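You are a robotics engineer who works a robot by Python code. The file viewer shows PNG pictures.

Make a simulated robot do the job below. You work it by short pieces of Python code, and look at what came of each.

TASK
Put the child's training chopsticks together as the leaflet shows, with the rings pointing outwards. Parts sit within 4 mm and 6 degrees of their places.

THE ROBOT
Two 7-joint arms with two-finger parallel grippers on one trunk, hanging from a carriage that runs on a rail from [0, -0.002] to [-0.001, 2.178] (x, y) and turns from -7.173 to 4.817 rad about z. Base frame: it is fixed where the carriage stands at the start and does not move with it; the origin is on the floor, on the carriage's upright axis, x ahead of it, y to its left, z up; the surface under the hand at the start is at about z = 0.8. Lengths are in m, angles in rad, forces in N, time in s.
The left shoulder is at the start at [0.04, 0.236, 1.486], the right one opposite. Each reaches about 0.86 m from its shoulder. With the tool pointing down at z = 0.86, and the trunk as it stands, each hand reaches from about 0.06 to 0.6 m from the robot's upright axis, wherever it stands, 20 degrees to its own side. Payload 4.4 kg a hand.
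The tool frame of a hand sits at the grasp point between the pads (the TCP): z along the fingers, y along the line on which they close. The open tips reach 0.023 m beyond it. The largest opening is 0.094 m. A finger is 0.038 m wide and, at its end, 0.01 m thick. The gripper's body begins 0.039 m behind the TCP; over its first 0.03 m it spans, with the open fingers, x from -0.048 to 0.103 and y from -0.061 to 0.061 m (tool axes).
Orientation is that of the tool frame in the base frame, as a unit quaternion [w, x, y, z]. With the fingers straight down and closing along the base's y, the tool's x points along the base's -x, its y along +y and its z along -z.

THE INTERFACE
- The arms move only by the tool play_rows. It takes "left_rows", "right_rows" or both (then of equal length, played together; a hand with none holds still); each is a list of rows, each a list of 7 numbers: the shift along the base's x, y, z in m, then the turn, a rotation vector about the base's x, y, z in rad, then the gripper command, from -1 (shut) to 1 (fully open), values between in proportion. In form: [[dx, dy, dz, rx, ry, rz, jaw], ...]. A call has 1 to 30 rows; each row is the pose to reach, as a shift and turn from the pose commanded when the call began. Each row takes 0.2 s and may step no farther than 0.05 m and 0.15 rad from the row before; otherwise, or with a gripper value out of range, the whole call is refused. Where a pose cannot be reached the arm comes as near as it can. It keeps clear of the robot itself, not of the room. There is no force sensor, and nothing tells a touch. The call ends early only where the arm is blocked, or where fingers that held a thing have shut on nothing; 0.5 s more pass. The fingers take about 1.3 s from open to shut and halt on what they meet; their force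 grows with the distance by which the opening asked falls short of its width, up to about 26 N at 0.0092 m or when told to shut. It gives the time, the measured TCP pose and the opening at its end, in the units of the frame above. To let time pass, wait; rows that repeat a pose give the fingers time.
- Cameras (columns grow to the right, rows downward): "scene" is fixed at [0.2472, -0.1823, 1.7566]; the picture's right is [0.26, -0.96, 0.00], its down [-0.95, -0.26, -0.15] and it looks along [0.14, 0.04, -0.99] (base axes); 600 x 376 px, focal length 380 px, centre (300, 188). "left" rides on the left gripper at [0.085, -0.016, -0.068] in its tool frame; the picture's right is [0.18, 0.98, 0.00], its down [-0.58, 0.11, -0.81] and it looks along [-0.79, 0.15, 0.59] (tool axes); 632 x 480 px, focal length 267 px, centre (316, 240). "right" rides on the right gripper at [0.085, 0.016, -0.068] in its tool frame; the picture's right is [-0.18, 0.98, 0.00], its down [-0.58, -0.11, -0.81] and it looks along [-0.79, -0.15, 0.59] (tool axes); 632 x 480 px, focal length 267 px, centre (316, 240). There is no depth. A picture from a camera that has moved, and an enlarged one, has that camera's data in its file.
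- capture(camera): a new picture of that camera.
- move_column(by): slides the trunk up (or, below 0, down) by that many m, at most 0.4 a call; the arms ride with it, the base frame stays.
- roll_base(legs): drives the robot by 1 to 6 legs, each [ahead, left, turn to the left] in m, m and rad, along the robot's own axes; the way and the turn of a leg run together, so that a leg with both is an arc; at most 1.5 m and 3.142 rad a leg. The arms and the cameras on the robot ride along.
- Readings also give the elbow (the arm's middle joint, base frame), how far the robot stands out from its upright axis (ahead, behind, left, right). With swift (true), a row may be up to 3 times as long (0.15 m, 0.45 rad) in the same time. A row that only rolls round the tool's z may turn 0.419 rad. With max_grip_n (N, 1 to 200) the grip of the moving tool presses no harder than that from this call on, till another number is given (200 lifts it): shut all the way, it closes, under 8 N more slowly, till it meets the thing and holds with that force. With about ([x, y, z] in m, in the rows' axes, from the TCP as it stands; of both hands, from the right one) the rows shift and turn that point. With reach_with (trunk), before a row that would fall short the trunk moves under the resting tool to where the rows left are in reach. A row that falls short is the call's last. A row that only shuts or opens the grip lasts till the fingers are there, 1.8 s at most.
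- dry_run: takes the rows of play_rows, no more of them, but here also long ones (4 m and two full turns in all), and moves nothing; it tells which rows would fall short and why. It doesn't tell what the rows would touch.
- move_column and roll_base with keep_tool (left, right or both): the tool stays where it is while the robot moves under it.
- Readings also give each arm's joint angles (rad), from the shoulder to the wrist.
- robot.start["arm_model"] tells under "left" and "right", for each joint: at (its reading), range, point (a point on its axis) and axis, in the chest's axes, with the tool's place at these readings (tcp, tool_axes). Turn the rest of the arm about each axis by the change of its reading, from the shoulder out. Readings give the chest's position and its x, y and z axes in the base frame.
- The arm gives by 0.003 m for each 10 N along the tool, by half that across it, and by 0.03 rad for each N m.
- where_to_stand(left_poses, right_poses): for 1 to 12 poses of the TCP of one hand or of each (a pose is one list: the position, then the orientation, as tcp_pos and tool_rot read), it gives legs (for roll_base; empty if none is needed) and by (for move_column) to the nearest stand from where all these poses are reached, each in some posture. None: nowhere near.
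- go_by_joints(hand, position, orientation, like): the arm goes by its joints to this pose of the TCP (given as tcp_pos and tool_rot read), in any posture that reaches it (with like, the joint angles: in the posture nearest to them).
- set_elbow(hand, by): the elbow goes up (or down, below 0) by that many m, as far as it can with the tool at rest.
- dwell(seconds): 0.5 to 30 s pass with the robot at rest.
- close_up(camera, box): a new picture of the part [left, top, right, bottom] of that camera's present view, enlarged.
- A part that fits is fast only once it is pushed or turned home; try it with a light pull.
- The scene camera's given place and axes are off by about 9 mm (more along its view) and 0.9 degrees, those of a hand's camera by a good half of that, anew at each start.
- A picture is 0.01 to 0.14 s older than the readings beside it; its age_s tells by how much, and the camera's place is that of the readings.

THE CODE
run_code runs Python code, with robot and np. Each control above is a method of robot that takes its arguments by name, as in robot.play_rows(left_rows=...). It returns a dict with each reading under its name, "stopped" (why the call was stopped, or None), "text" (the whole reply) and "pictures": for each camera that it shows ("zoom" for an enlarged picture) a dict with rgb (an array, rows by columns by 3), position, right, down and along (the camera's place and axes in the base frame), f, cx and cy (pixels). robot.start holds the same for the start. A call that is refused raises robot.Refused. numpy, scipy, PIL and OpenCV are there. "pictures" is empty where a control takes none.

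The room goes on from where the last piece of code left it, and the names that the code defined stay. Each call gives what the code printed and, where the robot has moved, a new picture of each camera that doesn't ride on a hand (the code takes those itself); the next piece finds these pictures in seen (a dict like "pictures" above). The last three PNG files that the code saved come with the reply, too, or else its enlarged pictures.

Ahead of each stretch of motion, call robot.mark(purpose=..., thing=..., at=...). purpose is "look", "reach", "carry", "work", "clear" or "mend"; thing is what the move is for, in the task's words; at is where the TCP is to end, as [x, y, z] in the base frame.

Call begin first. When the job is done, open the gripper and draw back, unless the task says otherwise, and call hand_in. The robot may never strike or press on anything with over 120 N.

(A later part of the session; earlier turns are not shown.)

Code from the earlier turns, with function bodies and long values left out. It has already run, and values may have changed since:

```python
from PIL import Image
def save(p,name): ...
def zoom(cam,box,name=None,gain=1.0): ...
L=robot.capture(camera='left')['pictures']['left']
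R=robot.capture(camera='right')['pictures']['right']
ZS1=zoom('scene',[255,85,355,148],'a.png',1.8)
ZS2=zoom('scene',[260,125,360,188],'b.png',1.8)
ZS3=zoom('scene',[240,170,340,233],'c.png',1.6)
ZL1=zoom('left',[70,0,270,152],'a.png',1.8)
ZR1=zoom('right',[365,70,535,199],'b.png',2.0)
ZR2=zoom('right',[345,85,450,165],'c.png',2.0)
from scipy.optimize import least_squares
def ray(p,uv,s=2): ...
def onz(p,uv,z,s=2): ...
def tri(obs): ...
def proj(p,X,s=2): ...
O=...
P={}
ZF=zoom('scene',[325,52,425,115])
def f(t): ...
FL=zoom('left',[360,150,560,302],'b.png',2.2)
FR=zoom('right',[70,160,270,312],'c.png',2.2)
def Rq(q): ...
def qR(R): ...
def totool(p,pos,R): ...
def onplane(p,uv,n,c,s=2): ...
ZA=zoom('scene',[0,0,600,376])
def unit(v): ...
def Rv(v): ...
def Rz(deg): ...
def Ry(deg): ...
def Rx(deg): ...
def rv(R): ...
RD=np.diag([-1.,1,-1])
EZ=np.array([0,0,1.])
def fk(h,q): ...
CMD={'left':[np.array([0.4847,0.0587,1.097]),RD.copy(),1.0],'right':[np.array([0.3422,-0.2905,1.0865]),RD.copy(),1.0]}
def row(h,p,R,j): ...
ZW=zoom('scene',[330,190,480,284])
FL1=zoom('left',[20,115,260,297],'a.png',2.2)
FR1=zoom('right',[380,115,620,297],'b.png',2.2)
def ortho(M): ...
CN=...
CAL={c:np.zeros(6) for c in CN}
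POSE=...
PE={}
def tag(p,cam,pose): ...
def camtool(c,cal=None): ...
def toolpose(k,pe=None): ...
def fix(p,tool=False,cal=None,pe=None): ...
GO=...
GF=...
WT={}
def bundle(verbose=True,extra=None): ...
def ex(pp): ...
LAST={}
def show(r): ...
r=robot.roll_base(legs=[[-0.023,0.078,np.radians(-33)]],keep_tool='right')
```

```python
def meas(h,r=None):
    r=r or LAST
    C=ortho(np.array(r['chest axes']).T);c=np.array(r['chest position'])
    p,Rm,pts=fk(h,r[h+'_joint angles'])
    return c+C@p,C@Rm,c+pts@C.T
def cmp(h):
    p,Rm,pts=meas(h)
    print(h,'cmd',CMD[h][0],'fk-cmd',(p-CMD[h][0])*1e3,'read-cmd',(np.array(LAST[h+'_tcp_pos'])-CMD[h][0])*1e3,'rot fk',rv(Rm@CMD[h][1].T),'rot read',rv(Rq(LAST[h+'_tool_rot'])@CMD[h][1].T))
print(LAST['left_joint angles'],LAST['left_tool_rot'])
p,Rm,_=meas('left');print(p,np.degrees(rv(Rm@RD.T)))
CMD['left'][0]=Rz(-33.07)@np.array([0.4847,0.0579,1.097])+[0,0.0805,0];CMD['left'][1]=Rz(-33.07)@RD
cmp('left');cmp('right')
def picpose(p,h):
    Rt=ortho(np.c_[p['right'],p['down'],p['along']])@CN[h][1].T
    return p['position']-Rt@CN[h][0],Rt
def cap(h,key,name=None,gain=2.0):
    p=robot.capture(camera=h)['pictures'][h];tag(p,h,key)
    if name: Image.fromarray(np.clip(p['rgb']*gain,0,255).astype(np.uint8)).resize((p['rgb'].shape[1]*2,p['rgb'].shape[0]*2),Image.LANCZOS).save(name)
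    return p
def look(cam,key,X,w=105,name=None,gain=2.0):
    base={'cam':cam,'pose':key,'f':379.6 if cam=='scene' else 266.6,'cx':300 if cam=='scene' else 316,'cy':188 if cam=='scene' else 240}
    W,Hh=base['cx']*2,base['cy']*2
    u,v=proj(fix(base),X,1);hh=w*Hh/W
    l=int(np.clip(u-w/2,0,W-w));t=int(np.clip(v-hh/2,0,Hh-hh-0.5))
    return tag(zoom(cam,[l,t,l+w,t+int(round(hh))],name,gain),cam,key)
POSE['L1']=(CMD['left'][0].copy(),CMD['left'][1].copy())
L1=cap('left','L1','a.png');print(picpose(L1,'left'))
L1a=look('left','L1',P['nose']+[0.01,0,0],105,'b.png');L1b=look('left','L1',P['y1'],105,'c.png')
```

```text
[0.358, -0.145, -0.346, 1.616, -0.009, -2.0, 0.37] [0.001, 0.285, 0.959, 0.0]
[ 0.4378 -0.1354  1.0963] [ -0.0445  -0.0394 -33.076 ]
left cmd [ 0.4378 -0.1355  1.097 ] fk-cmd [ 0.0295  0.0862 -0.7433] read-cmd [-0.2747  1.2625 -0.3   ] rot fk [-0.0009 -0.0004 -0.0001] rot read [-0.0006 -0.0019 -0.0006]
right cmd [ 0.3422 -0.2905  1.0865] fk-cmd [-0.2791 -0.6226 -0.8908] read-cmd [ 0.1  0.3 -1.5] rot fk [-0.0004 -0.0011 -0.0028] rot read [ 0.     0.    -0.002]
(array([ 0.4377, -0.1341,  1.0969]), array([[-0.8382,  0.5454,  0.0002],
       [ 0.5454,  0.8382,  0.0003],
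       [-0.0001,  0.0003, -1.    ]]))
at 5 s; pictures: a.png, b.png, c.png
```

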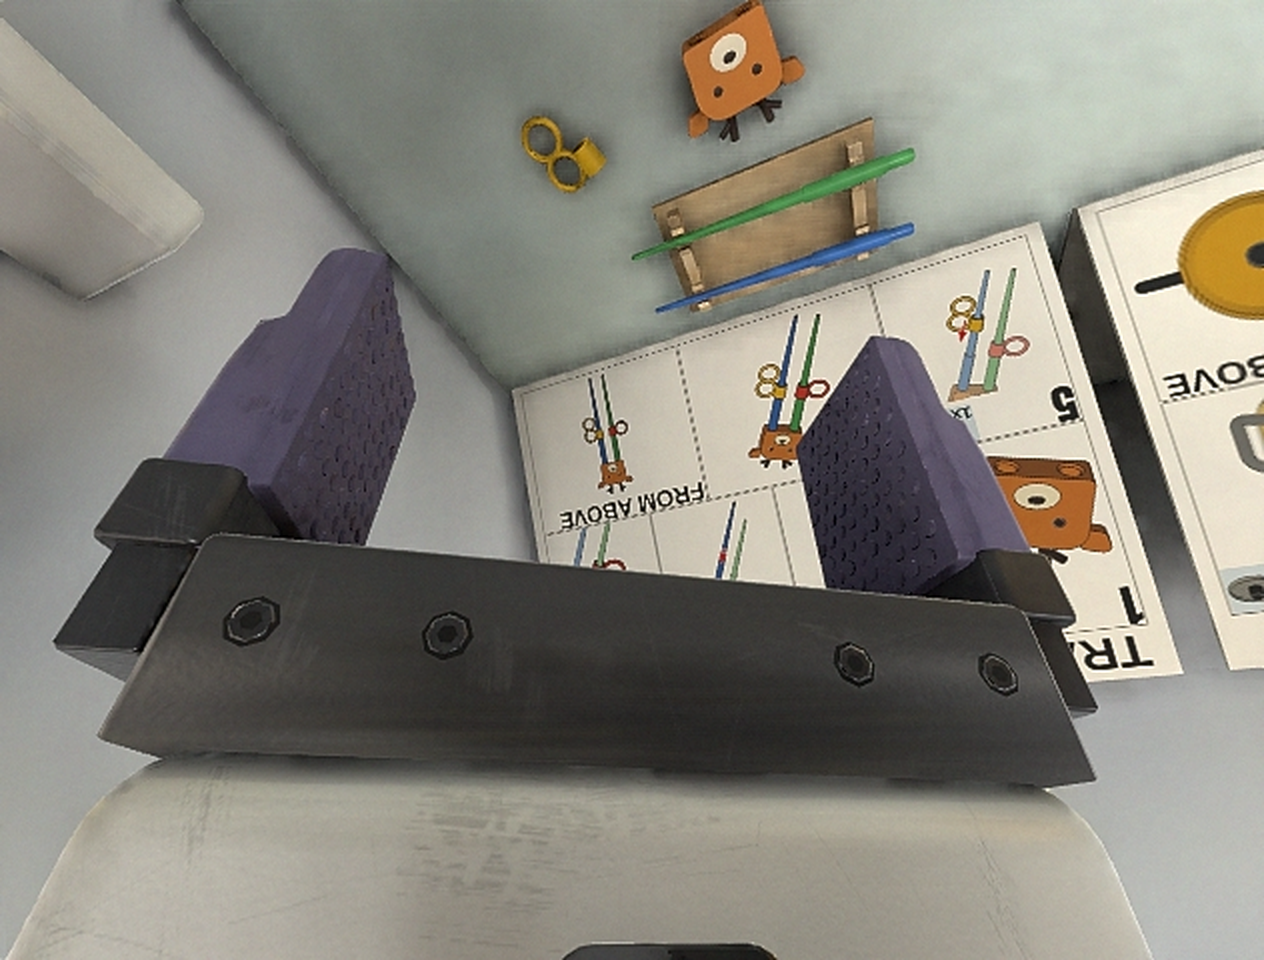

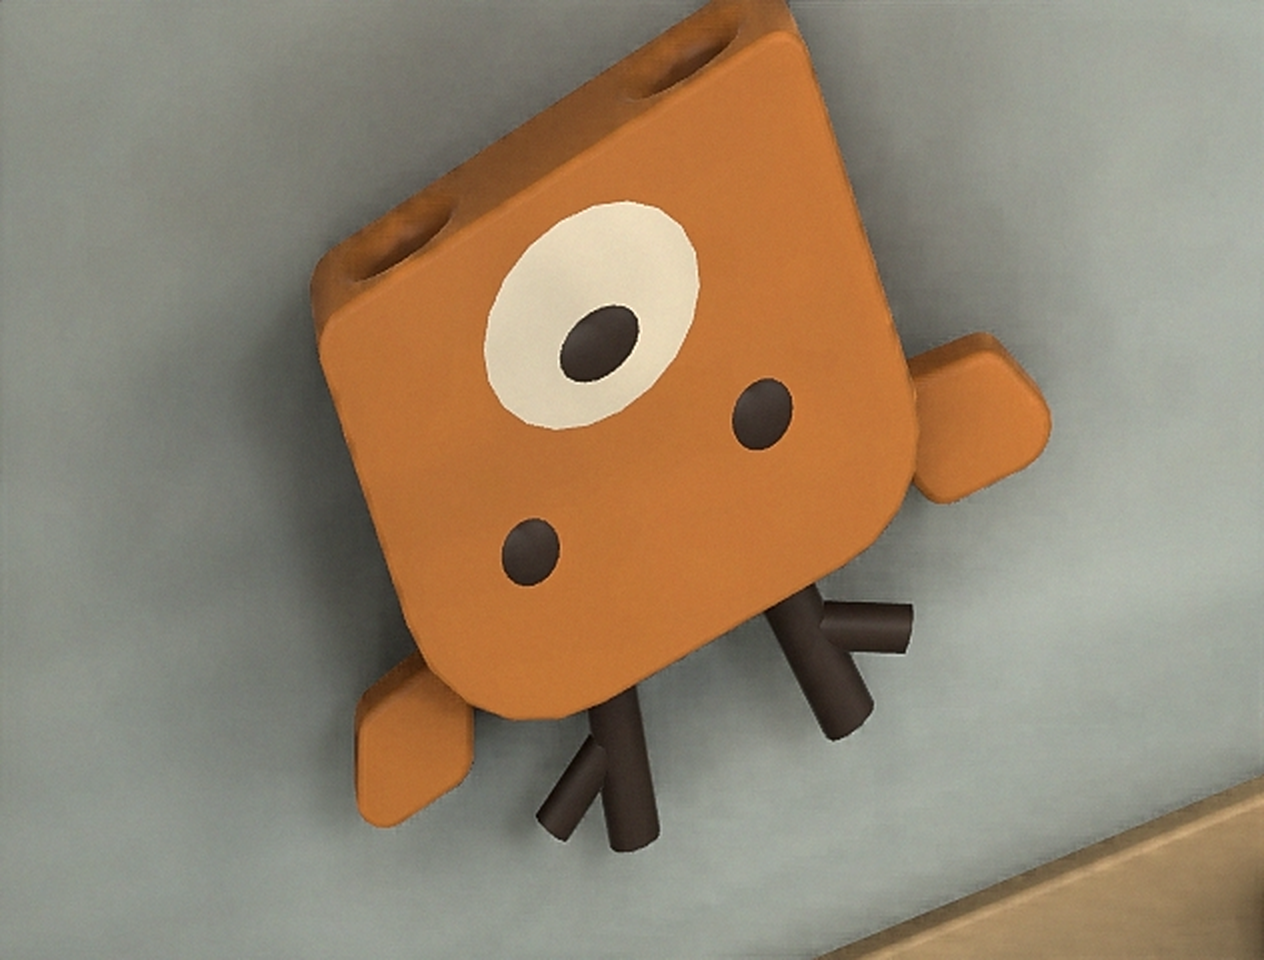

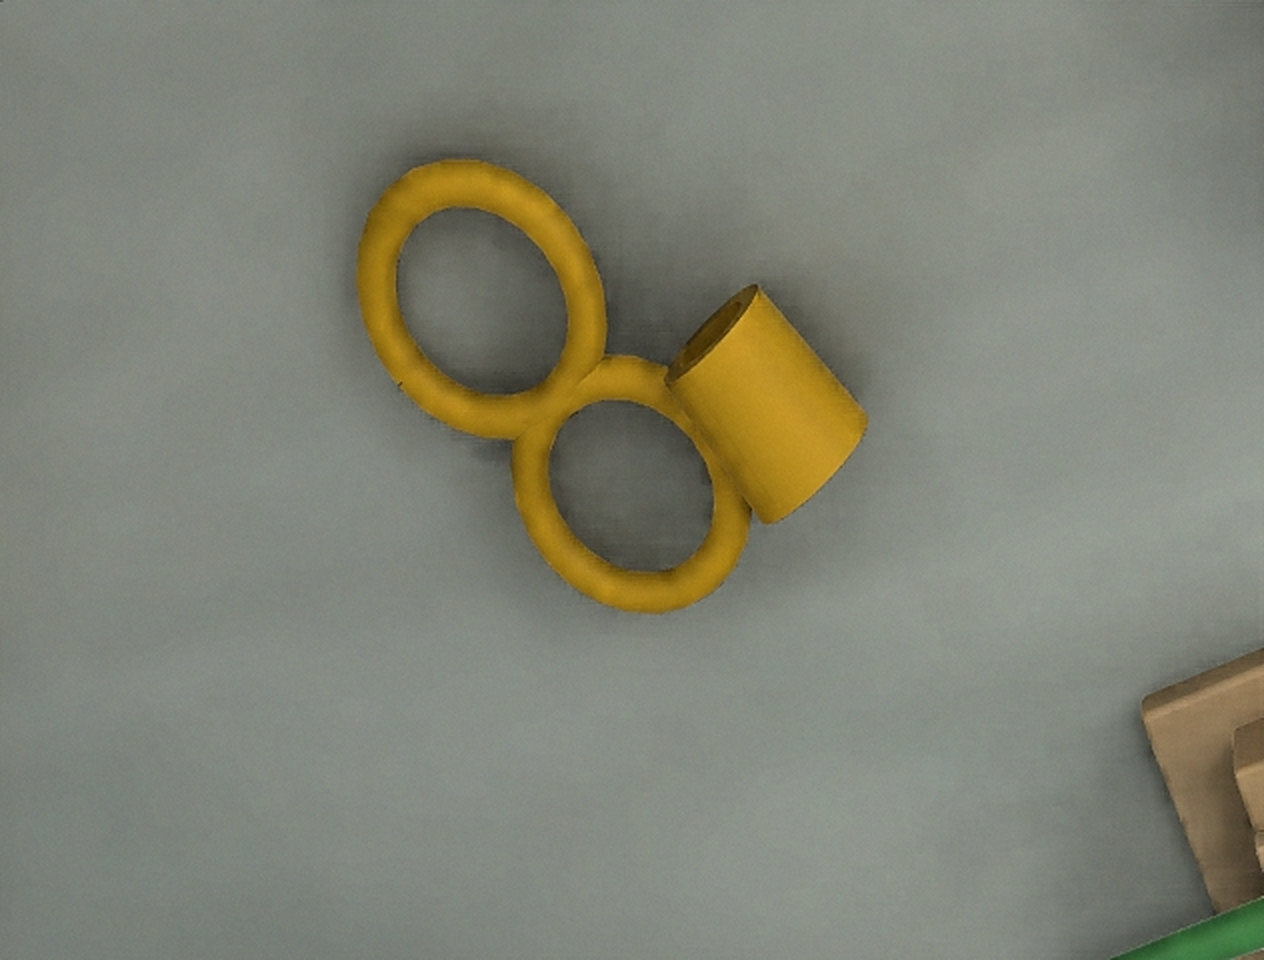

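```python
POSE['L1']=(np.array([0.4377,-0.1348,1.0968]),CMD['left'][1].copy())
def add(p,**kw):
    for k,uv in kw.items():
        if k in P: print(k,'pred err',proj(fix(p),P[k])-uv)
        O.setdefault(k,[]).append((p,uv))
add(L1a,nose=(599,343),eyeL=(762,414),eyeR=(531,552),antL=(853,722),antR=(635,841))
add(L1b,y1=(631,486),y2=(483,301),yhole=(713,335))
add(L1,gtip=(632,259),gend=(913,155),btip=(656,310),bend=(913,229))
bundle(extra=ex)
zt=P['eyeL'][2]
E={n:[onz(fix(L1a),uv,zt-0.0005) for uv in uvs] for n,uvs in {'front':[(345,305),(770,35)],'left':[(806,52),(903,345)],'right':[(321,355),(405,620)],'back':[(590,708),(850,561)]}.items()}
for n,(p0,p1) in E.items():print(n,p0,p1,np.degrees(np.arctan2(*(p1-p0)[[1,0]])))
print('ear',onz(fix(L1a),(912,380),0.811),onz(fix(L1a),(992,352),0.811),onz(fix(L1a),(910,358),0.806))
```

```text
nose pred err [-1.0922  6.395 ]
eyeL pred err [-0.5056  5.9622]
eyeR pred err [-2.0535  6.0529]
antL pred err [-3.1058  8.2704]
antR pred err [1.056  7.9214]
y1 pred err [-1.045   5.2852]
y2 pred err [0.2776 4.936 ]
yhole pred err [-2.2703  2.829 ]
gtip pred err [0.0591 0.3113]
gend pred err [ 0.8965 -0.7509]
btip pred err [-0.2736  1.8192]
bend pred err [ 0.2673 -0.7715]
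  gres bn 1 L0 [ 4.1165 -5.7215]
  gres bn -1 L0 [-1.8454  3.7891]
  gres bn -1 R0 [ 2.5611 -3.7666]
  gres bn 1 R0 [-0.5071  4.3975]
cost 23.44451617672102
scene [-0.0024 -0.0025  0.0098  0.0084  0.0026  0.0041]
left [-0.005   0.0031  0.0014 -0.0029 -0.0093 -0.006 ]
right [-0.0038  0.0026  0.0004 -0.0014 -0.0019  0.0095]
L0 [-0.0001 -0.     -0.0003  0.0004  0.0004 -0.0004]
R0 [-0.      0.0001  0.0001  0.     -0.      0.0005]
L1 [ 0.0001 -0.0001  0.0001 -0.0001 -0.0003  0.    ]
gtip [ 0.5571 -0.1866  0.8175]
gend [ 0.5561 -0.0063  0.8217]
btip [ 0.6043 -0.1866  0.8175]
bend [ 0.6046 -0.0063  0.8218]
gstep [ 0.5561 -0.0699  0.8211]
bstep [ 0.6042 -0.0698  0.8212]
gsh [ 0.5558 -0.0219  0.8222]
rackNL [ 0.5369 -0.0239  0.8034]
rackNR [ 0.5368 -0.1638  0.8033]
rackFL [ 0.6254 -0.0239  0.8043]
nose [ 0.4709 -0.0949  0.8173]
eyeL [ 0.4817 -0.0827  0.8165]
eyeR [ 0.484  -0.1046  0.8165]
antL [ 0.5126 -0.0794  0.8083]
antR [ 0.515  -0.1015  0.8082]
y1 [ 0.4928 -0.205   0.8047]
y2 [ 0.4717 -0.2108  0.8032]
yhole [ 0.4824 -0.1897  0.8066]
holeL [ 0.4565 -0.0842  0.8111]
holeR [ 0.4591 -0.1099  0.8111]
leafA [ 0.6468 -0.1844  0.8114]
leafB [ 0.6468 -0.0331  0.8113]
sill [ 0.369  -0.4482  0.9835]
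tn [0.0186 0.0008 0.0228]
tf [-0.0185  0.0008  0.0228]
bn [ 0.0184  0.0006 -0.0292]
s1 [ 0.0261  0.0395 -0.0482]
s2 [ 0.0261  0.0217 -0.0482]
rc [ 0.0256  0.0469 -0.0586]
front [ 0.4601 -0.1147  0.816 ] [ 0.4563 -0.0766  0.816 ] 95.62033628174746
left [ 0.4585 -0.0741  0.816 ] [ 0.4816 -0.0702  0.816 ] 9.566726710837246
right [ 0.4627 -0.1178  0.816 ] [ 0.4849 -0.1169  0.816 ] 2.3211914239808515
back [ 0.4986 -0.1027  0.816 ] [ 0.4961 -0.0776  0.816 ] 95.68874201415302
ear [ 0.4862 -0.0694  0.811 ] [ 0.4869 -0.0625  0.811 ] [ 0.4862 -0.0689  0.806 ]
at 5 s; pictures: none, as the robot has not moved
```

```python
from scipy.interpolate import PchipInterpolator
def jaw(w): return float(np.clip(w/0.047-1,-1,1))
def path(h,wps,n=None,v=0.035,w=0.125,ease=True):
    # wps: list of (pos,R,jaw); smooth path from the commanded pose
    W=[tuple(CMD[h])]+list(wps)
    seg=[max(np.linalg.norm(W[i+1][0]-W[i][0])/v,np.linalg.norm(rv(W[i+1][1]@W[i][1].T))/w,1e-3) for i in range(len(W)-1)]
    T=np.r_[0,np.cumsum(seg)];k=0.15
    n=n or max(2,int(np.ceil(T[-1]/(1-k if ease else 1))))
    u=np.arange(1,n+1)/n
    s=np.where(u<k,u*u/(2*k),np.where(u>1-k,1-k-(1-u)**2/(2*k),u-k/2))/(1-k) if ease else u
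    pf=PchipInterpolator(T,np.array([x[0] for x in W]));out=[]
    for t in s*T[-1]:
        i=min(np.searchsorted(T,t,side='right')-1,len(seg)-1);f=(t-T[i])/seg[i]
        out.append((pf(t),Rv(rv(W[i+1][1]@W[i][1].T)*f)@W[i][1],float(np.clip(W[i][2]+(W[i+1][2]-W[i][2])*f,-1,1))))
    return out
def dry(**ps): return robot.dry_run(**{h+'_rows':[row(h,*x) for x in p] for h,p in ps.items()})['text']
def play(max_grip_n=None,**ps):
    n=max(len(p) for p in ps.values());ps={h:list(p)+[p[-1]]*(n-len(p)) for h,p in ps.items()}
    kw={h+'_rows':[row(h,*x) for x in p] for h,p in ps.items()}
    if max_grip_n: kw['max_grip_n']=max_grip_n
    r=robot.play_rows(**kw);show(r)
    for h,p in ps.items(): CMD[h]=[np.array(p[-1][0]),p[-1][1],p[-1][2]]
    if r['stopped']: print('!!! STOPPED',r['stopped'])
    cmp('left');cmp('right');return r
H0=np.array([0.4579,-0.0962,0.8083]);a0=Rz(185.7)[:,0]
RLg=Rz(185.7)@RD@Ry(-20);pLg=H0-0.0235*a0-0.0065*EZ-RLg@np.array([0.0187,0,0.0228]);print(pLg,RLg)
robot.mark(purpose='reach',thing='deer head of the chopsticks',at=pLg.tolist())
r=robot.move_column(by=-0.04);show(r)
for h in CMD: CMD[h][0]=CMD[h][0]-0.04*EZ
cmp('left');cmp('right')
pl=path('left',[(pLg+0.045*EZ,RLg,jaw(0.066))]);print(len(pl),dry(left=pl+[(pLg,RLg,0.4)]))
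```

```text
[ 0.4716 -0.0948  0.8296] [[ 0.935   0.0993 -0.3403]
 [ 0.0933 -0.9951 -0.034 ]
 [-0.342   0.     -0.9397]]
time: 6.4
left_tcp_pos: [0.4382, -0.1343, 1.0569]
left_tool_rot: [0.001, 0.285, 0.959, 0.0]
left_opening: 0.0941
left_joint angles: [0.358, -0.145, -0.346, 1.618, -0.009, -2.004, 0.37]
left_elbow: [0.2593, 0.1185, 1.1113]
right_tcp_pos: [0.3431, -0.291, 1.0473]
right_tool_rot: [0.001, 0.002, 1.0, 0.0]
right_opening: 0.094
right_joint angles: [0.429, 0.182, -0.527, 1.66, 0.386, -1.934, 0.002]
right_elbow: [0.027, -0.2757, 1.1202]
trunk travel left (down, up): [-0.583, 0.187]
robot x, y, heading: [0.0025, 0.0808, -0.578]
stands out: [0.543, 0.094, 0.299, 0.359]
chest position: [0.0004, 0.0809, 1.4457]
chest axes: [[0.838, -0.5457, 0.0002], [0.5457, 0.838, 0.0], [-0.0001, 0.0001, 1.0]]
left cmd [ 0.4378 -0.1355  1.057 ] fk-cmd [ 0.076   0.5078 -0.6078] read-cmd [ 0.4253  1.1625 -0.1   ] rot fk [ 0.0005  0.0008 -0.0002] rot read [-0.0006 -0.0019 -0.0006]
right cmd [ 0.3422 -0.2905  1.0465] fk-cmd [-0.1503 -0.5317 -0.3959] read-cmd [ 0.9 -0.5  0.8] rot fk [ 0.0003 -0.0002 -0.0036] rot read [ 0.    -0.002 -0.004]
24 every row is in reach
at 6 s; pictures: scene
```

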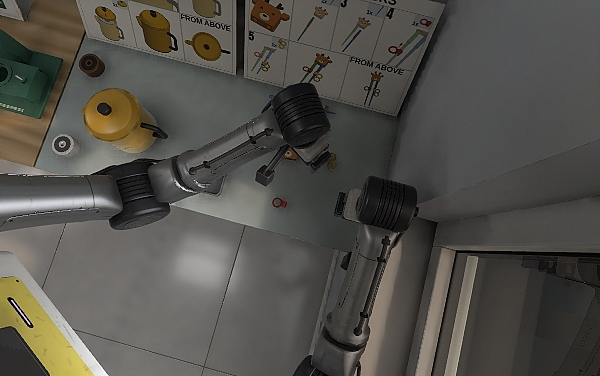

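```python
r=play(left=pl)
def setpose(h,key):
    p=robot.capture(camera=h)['pictures'][h];p1,R1=picpose(p,h);p2,R2,_=meas(h);p3,R3=np.array(LAST[h+'_tcp_pos']),Rq(LAST[h+'_tool_rot'])
    Rm=Rv(0.4*rv(R1@R2.T)+0.15*rv(R3@R2.T))@R2
    POSE[key]=((p1+p2+p3)/3,Rm);print(key,'pose-cmd',(POSE[key][0]-CMD[h][0])*1e3,rv(Rm@CMD[h][1].T))
setpose('left','L2');L2=cap('left','L2','a.png');L2a=look('left','L2',P['nose']+[0.01,0,0],220,'b.png')
for k in('nose','eyeL','eyeR','antL','antR'):print(k,proj(fix(L2a),P[k]))
L2b=look('left','L2',P['y1'],130,'c.png')
```

```text
time: 11.5
left_tcp_pos: [0.4727, -0.0929, 0.8725]
left_tool_rot: [0.009, 0.984, 0.047, -0.172]
left_opening: 0.0656
left_joint angles: [0.56, 0.168, -0.777, 0.925, 0.836, -1.435, -2.044]
left_elbow: [0.3678, 0.172, 1.1422]
right_tcp_pos: [0.3428, -0.2908, 1.0468]
right_tool_rot: [0.0, 0.002, 1.0, 0.0]
right_opening: 0.094
right_joint angles: [0.429, 0.182, -0.527, 1.66, 0.386, -1.932, 0.002]
right_elbow: [0.027, -0.2757, 1.1202]
left joints allow a turn about the tool's z of: [1.047, -5.061]
trunk travel left (down, up): [-0.583, 0.187]
robot x, y, heading: [0.0025, 0.0808, -0.578]
stands out: [0.592, 0.094, 0.358, 0.359]
chest position: [0.0002, 0.081, 1.4457]
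chest axes: [[0.838, -0.5457, -0.0001], [0.5457, 0.838, 0.0], [0.0001, 0.0, 1.0]]
left cmd [ 0.4716 -0.0948  0.8746] fk-cmd [ 0.2001  1.2624 -2.503 ] read-cmd [ 1.1421  1.9368 -2.1208] rot fk [-0.0008 -0.003  -0.001 ] rot read [-0.0013 -0.003  -0.0038]
right cmd [ 0.3422 -0.2905  1.0465] fk-cmd [-0.1165 -0.3795 -0.5219] read-cmd [ 0.6 -0.3  0.3] rot fk [ 0.0005 -0.002  -0.0036] rot read [ 0.     0.    -0.004]
L2 pose-cmd [ 1.0327  1.4263 -2.0702] [-0.0014 -0.0026 -0.0014]
nose [592.796 578.684]
eyeL [474.7485 421.7041]
eyeR [771.2058 478.0162]
antL [ 553.5124 -174.8028]
antR [944.7472 -80.3393]
at 12 s; pictures: scene, a.png, b.png, c.png
```

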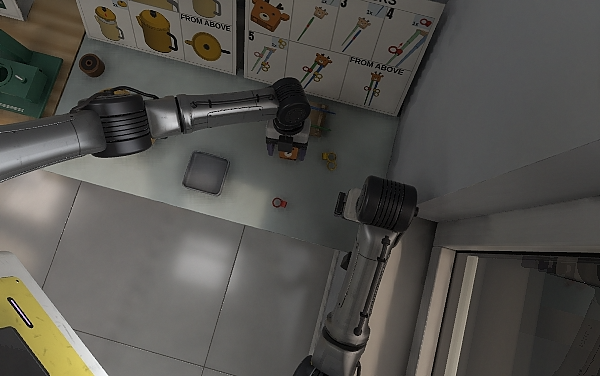

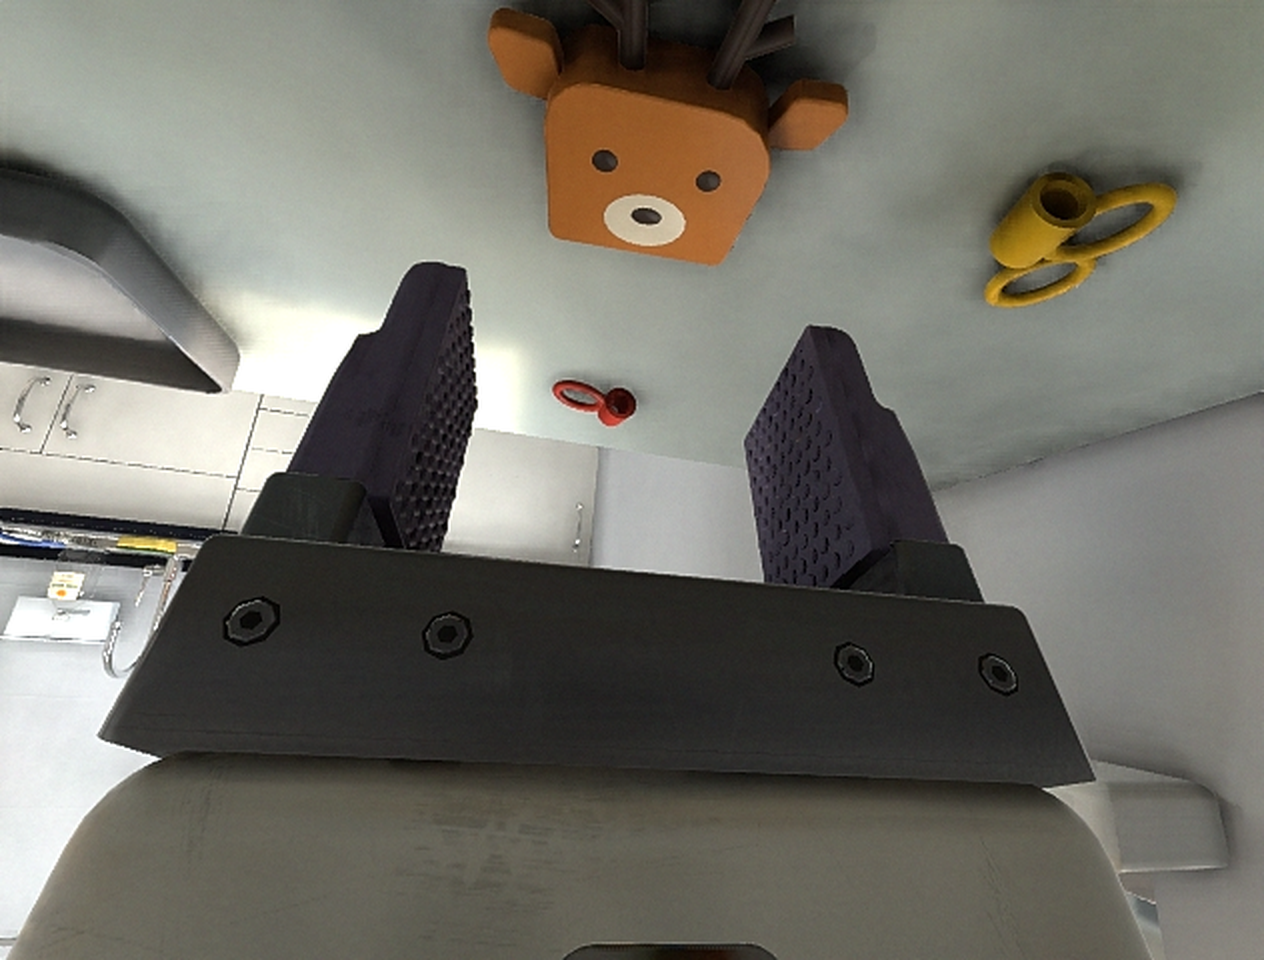

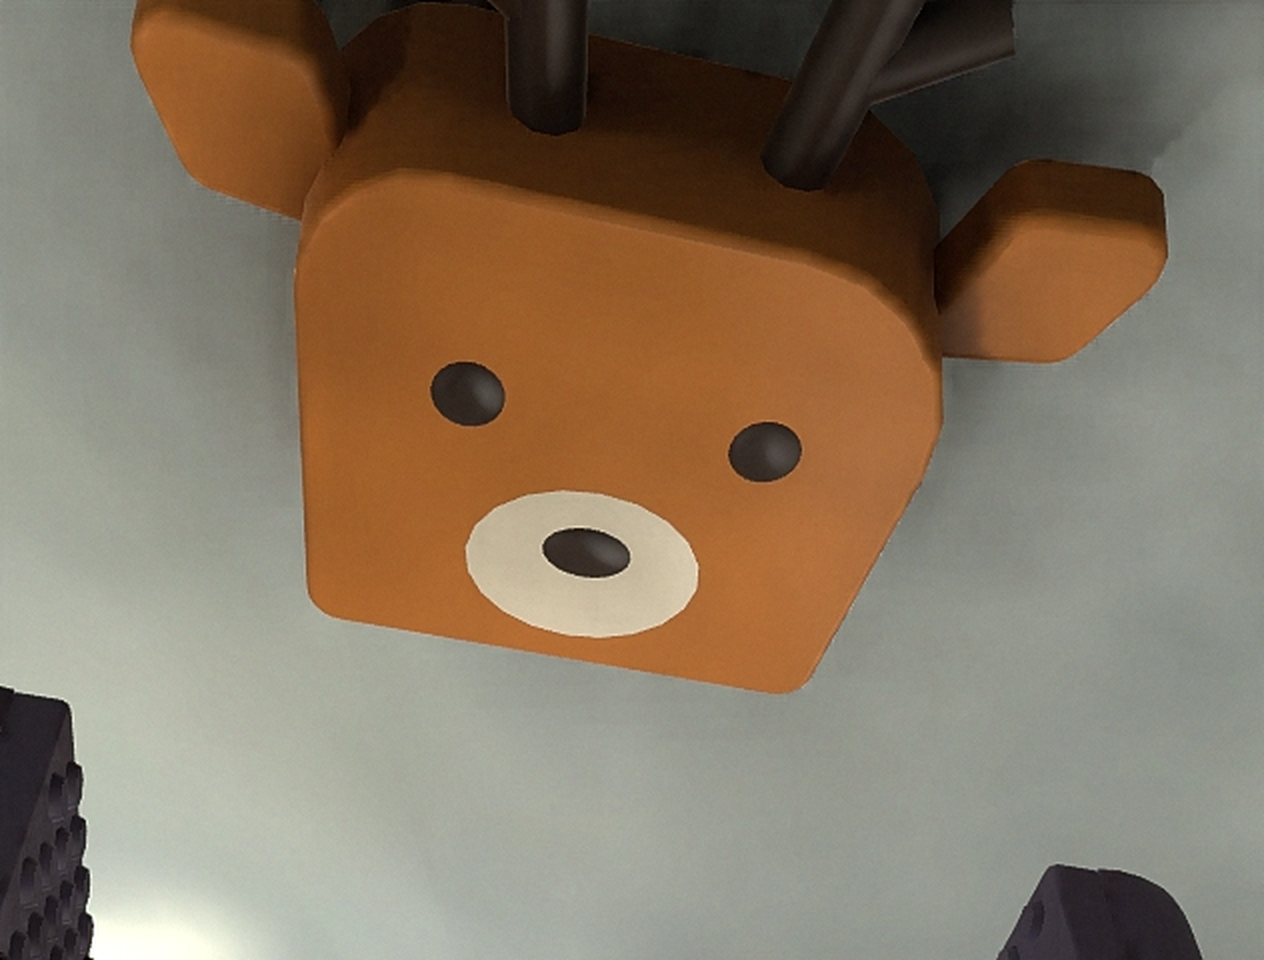

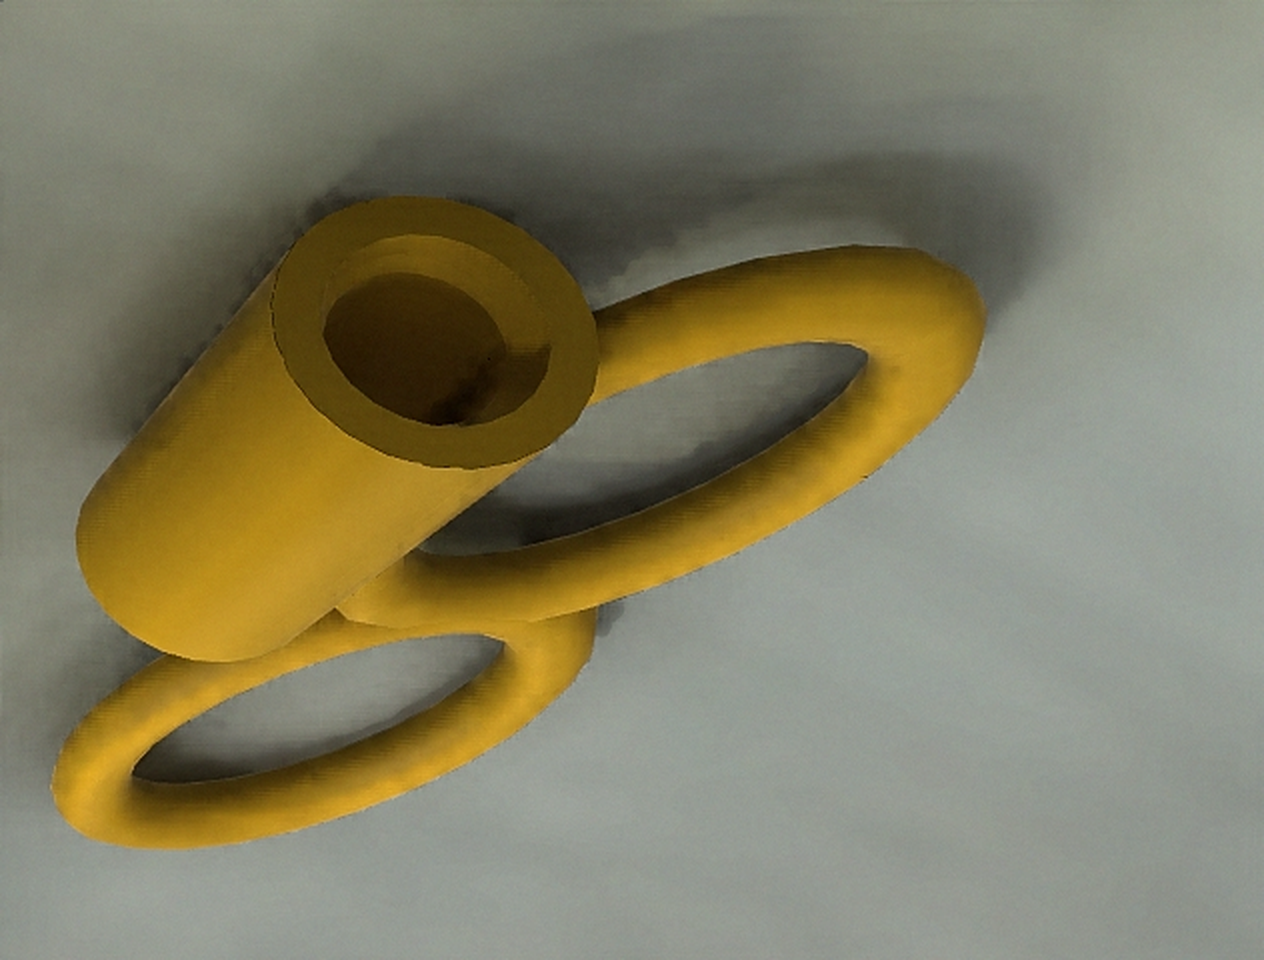

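```python
add(L2a,nose=(586,553),eyeL=(467,394),eyeR=(765,452))
add(L2b,y1=(662,452),y2=(318,709))
L2c=tag(zoom('left',[245,160,350,240],'a.png',1.8),'left','L2')
bundle(extra=ex)
```

```text
nose pred err [ 6.796 25.684]
eyeL pred err [ 7.7485 27.7041]
eyeR pred err [ 6.2058 26.0162]
y1 pred err [-22.065   34.6226]
y2 pred err [ 3.1957 27.986 ]
  res y2 L2 [3.9336 0.6678]
  gres bn 1 L0 [ 3.8153 -5.884 ]
  gres bn -1 L0 [-2.0439  3.8019]
  gres bn -1 R0 [ 2.5565 -3.7018]
  gres bn 1 R0 [-0.6218  4.4654]
cost 30.955444390017796
scene [-0.003  -0.0018  0.0104  0.0093  0.0036  0.004 ]
left [-0.0052  0.0031  0.0017 -0.004  -0.0086 -0.0062]
right [-0.004   0.0026  0.0007 -0.0022 -0.0021  0.0096]
L0 [-0.      0.0002 -0.0003  0.0008  0.0002 -0.0004]
R0 [-0.0001  0.0001  0.0001  0.      0.0001  0.0005]
L1 [ 0.0001  0.0002  0.0001  0.0004 -0.0005 -0.0003]
L2 [-0.     -0.0006  0.     -0.0001  0.0002  0.0005]
gtip [ 0.5582 -0.1865  0.8165]
gend [ 0.557  -0.0058  0.8209]
btip [ 0.6054 -0.1865  0.8166]
bend [ 0.6056 -0.0059  0.8209]
gstep [ 0.5571 -0.0696  0.8202]
bstep [ 0.6053 -0.0695  0.8204]
gsh [ 0.5568 -0.0215  0.8214]
rackNL [ 0.5378 -0.0235  0.8025]
rackNR [ 0.5378 -0.1636  0.8024]
rackFL [ 0.6265 -0.0235  0.8034]
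nose [ 0.4718 -0.0946  0.8161]
eyeL [ 0.4826 -0.0824  0.8155]
eyeR [ 0.4849 -0.1042  0.8155]
antL [ 0.5135 -0.0791  0.8073]
antR [ 0.5159 -0.1012  0.8073]
y1 [ 0.494  -0.2051  0.8038]
y2 [ 0.4724 -0.2106  0.8022]
yhole [ 0.4833 -0.1896  0.8056]
holeL [ 0.4573 -0.0839  0.8101]
holeR [ 0.4599 -0.1096  0.8101]
leafA [ 0.6481 -0.1843  0.8104]
leafB [ 0.648  -0.0327  0.8104]
sill [ 0.3694 -0.4485  0.983 ]
tn [0.0185 0.0007 0.0228]
tf [-0.0185  0.0006  0.0228]
bn [ 0.0184  0.0005 -0.029 ]
s1 [ 0.026   0.0394 -0.048 ]
s2 [ 0.026   0.0216 -0.048 ]
rc [ 0.0256  0.0468 -0.0583]
at 12 s; pictures: a.png
```

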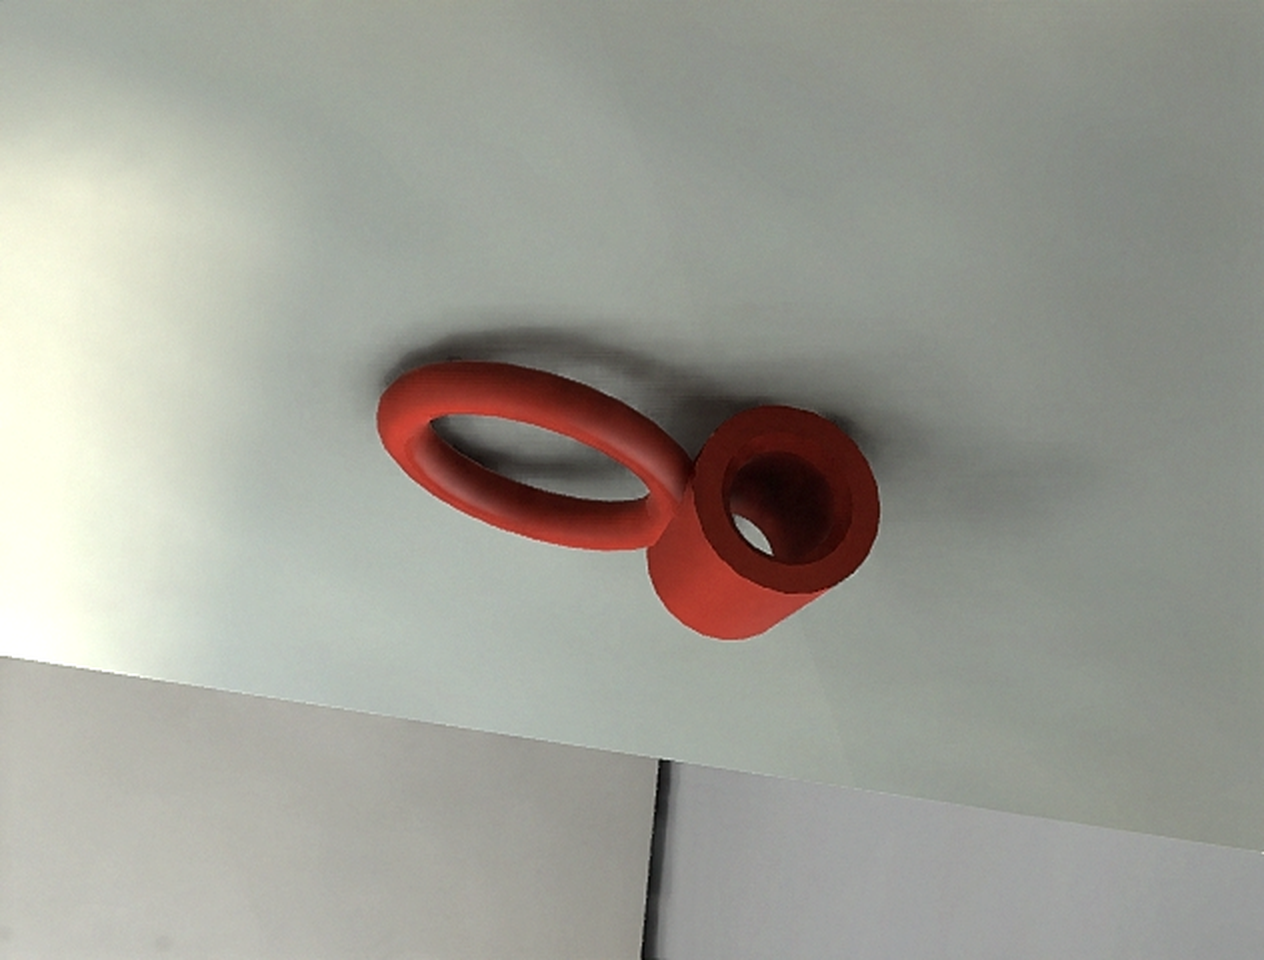

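```python
O['r1']=[(ZS3,(447,389)),(L2c,(537,457))];O['rw']=[(ZS3,(538,370)),(L2c,(787,499))]
bundle(False,ex);print(P['r1'],P['rw'])
def rebase(h,key):
    t,Rt=toolpose(key);CMD[h][0]=t.copy();CMD[h][1]=Rt.copy()
rebase('left','L2')
em=(P['eyeL']+P['eyeR'])/2;H0=em+0.0251*a0-0.0082*EZ;print(H0)
pLg=H0-0.0235*a0-0.0065*EZ-RLg@np.array([0.0187,0,0.0228])
robot.mark(purpose='reach',thing='deer head of the chopsticks',at=pLg.tolist())
pl=path('left',[(pLg,RLg,jaw(0.058))],n=5)
r=play(left=pl+[(pLg,RLg,-1)])
setpose('left','L3');L3=cap('left','L3','a.png');L3a=look('left','L3',P['nose']+[0.015,0,0],300,'b.png')
for k in('nose','eyeL','eyeR','antL','antR'):print(k,proj(fix(L3a),P[k]))
look('scene','S',H0,100,'c.png');
```

```text
[ 0.3422 -0.1003  0.8027] [ 0.3508 -0.1183  0.8065]
[ 0.4587 -0.0958  0.8073]
time: 14.1
left_tcp_pos: [0.4717, -0.0942, 0.829]
left_tool_rot: [0.005, 0.984, 0.049, -0.174]
left_opening: 0.0432
left_joint angles: [0.604, 0.079, -0.78, 0.644, 0.836, -1.3, -2.169]
left_elbow: [0.3577, 0.1343, 1.1469]
right_tcp_pos: [0.3429, -0.2908, 1.0469]
right_tool_rot: [0.0, 0.002, 1.0, 0.0]
right_opening: 0.094
right_joint angles: [0.429, 0.182, -0.527, 1.66, 0.386, -1.932, 0.002]
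right_elbow: [0.027, -0.2757, 1.1202]
left joints allow a turn about the tool's z of: [0.873, -5.411]
trunk travel left (down, up): [-0.583, 0.187]
robot x, y, heading: [0.0025, 0.0808, -0.578]
stands out: [0.59, 0.094, 0.324, 0.359]
chest position: [0.0002, 0.0809, 1.4457]
chest axes: [[0.838, -0.5457, 0.0], [0.5457, 0.838, 0.0], [0.0, 0.0, 1.0]]
left cmd [ 0.4724 -0.0945  0.8287] fk-cmd [-0.77    0.2297  0.8435] read-cmd [-0.6934  0.2604  0.347 ] rot fk [ 0.0054  0.0003 -0.0012] rot read [ 0.0071  0.0013 -0.0012]
right cmd [ 0.3422 -0.2905  1.0465] fk-cmd [-0.0797 -0.4904 -0.4803] read-cmd [ 0.7 -0.3  0.4] rot fk [ 0.0004 -0.002  -0.0036] rot read [ 0.     0.    -0.004]
L3 pose-cmd [-0.5243  0.2032  0.7413] [ 0.0056 -0.0003 -0.0013]
nose [587.9318 554.9957]
eyeL [484.7977 470.1503]
eyeR [734.0088 507.9126]
antL [535.8101  92.558 ]
antR [882.4245 159.8414]
at 14 s; pictures: scene, a.png, b.png, c.png
```

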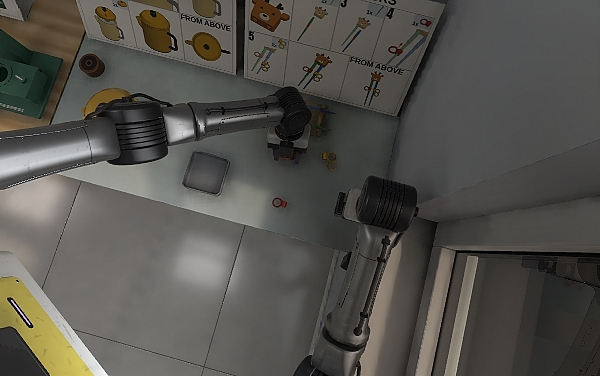

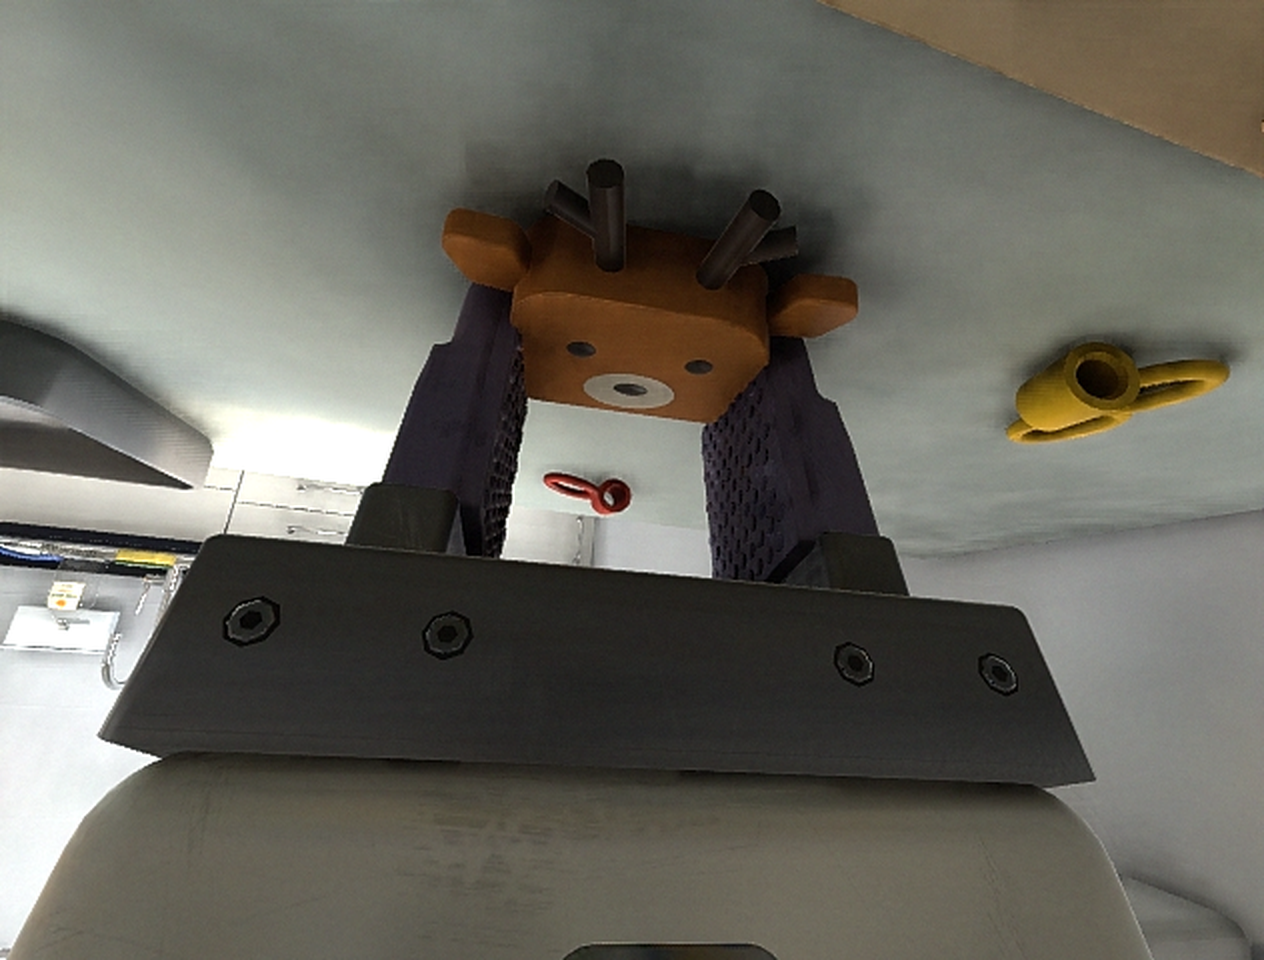

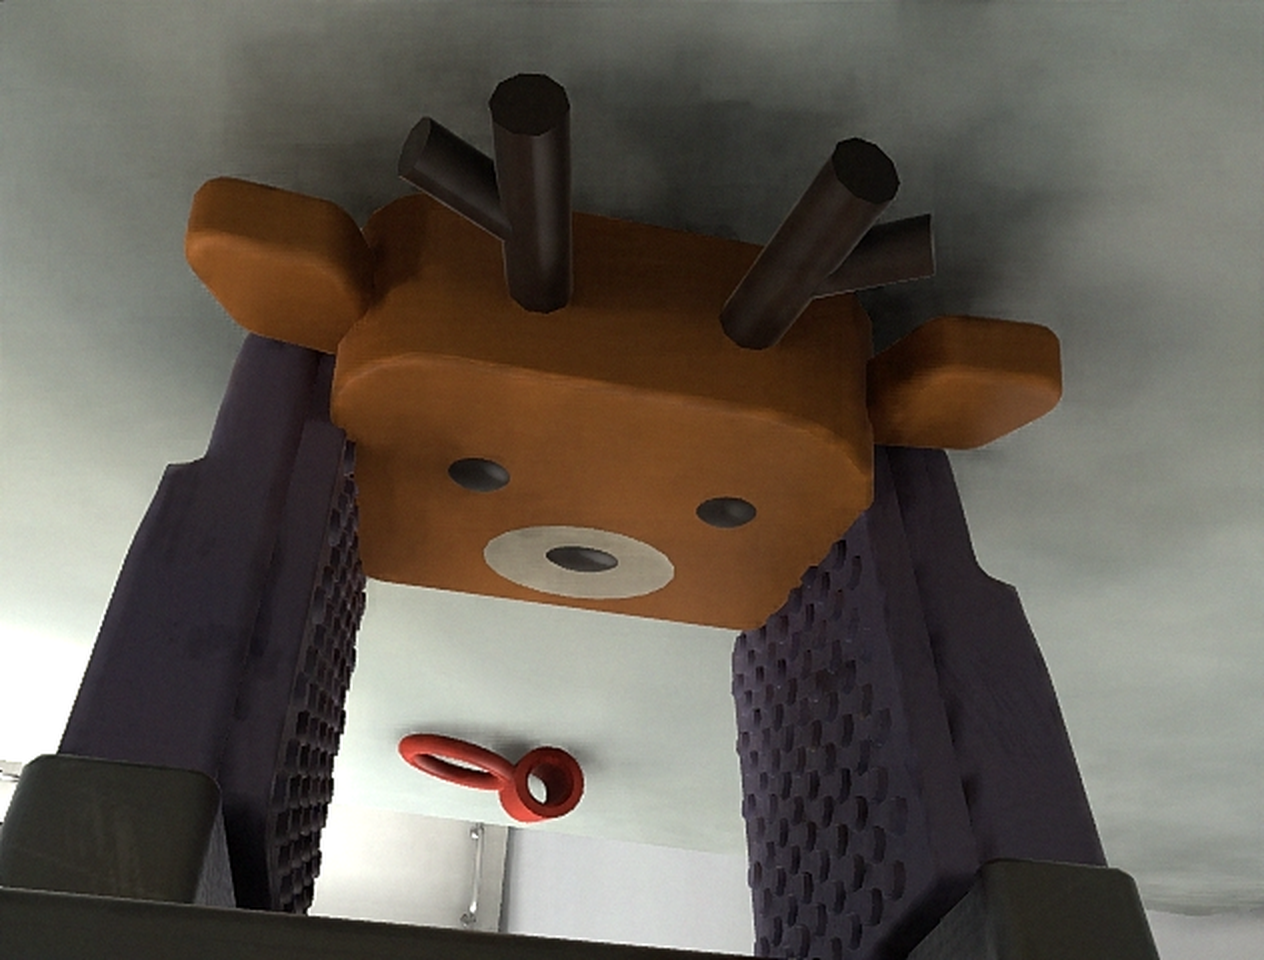

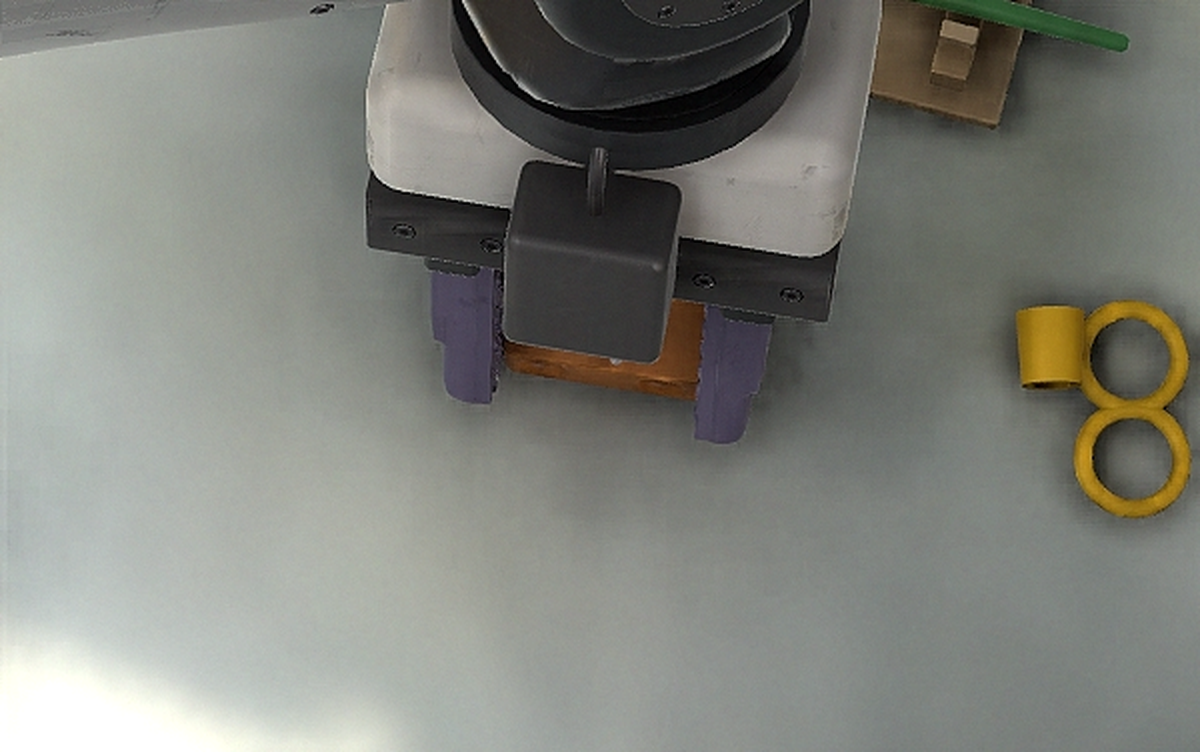

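```python
S3=look('scene','S',H0,100)
t,Rt=toolpose('L3');q=totool(fix(S3),t,Rt)
print('view dir in tool',unit(-q['position']))
for n,uv in [('cube front low L',(505,338)),('cube front low R',(660,362)),('cube front top R',(664,268)),('cube front top L',(512,240))]:
    print(n,onplane(q,uv,[1,0,0],-0.048),onplane(q,uv,[1,0,0],-0.052))
for n,uv in [('screw',(403,232)),('screw',(791,296)),('rail low L',(368,246)),('rail low R',(830,321)),('rail top R',(836,250)),('cube back top',(600,172))]:
    print(n,onplane(q,uv,[1,0,0],-0.026))
for n,uv in [('tipL',(490,403)),('tipR',(696,440))]: print(n,onplane(q,uv,[1,0,0],-0.0185))
setpose('right','R3');R3=cap('right','R3','a.png');R3a=look('right','R3',t+Rt@[-0.02,0,-0.03],190,'b.png')
```

```text
view dir in tool [ 0.5586 -0.0637  0.827 ]
cube front low L [-0.048  -0.0152 -0.0499] [-0.052  -0.0146 -0.0559]
cube front low R [-0.048   0.0159 -0.0503] [-0.052   0.0162 -0.0564]
cube front top R [-0.048   0.0151 -0.0828] [-0.052   0.0155 -0.0886]
cube front top L [-0.048  -0.0144 -0.0839] [-0.052  -0.0138 -0.0897]
screw [-0.026  -0.0399 -0.0485]
screw [-0.026   0.039  -0.0482]
rail low L [-0.026  -0.0471 -0.0415]
rail low R [-0.026   0.0474 -0.0417]
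rail top R [-0.026   0.0466 -0.0665]
cube back top [-0.026  -0.0009 -0.0796]
tipL [-0.0185 -0.0227  0.0211]
tipR [-0.0185  0.0222  0.0224]
R3 pose-cmd [-0.2827 -0.3372  0.0866] [-0.0007 -0.0014 -0.0035]
at 14 s; pictures: a.png, b.png
```

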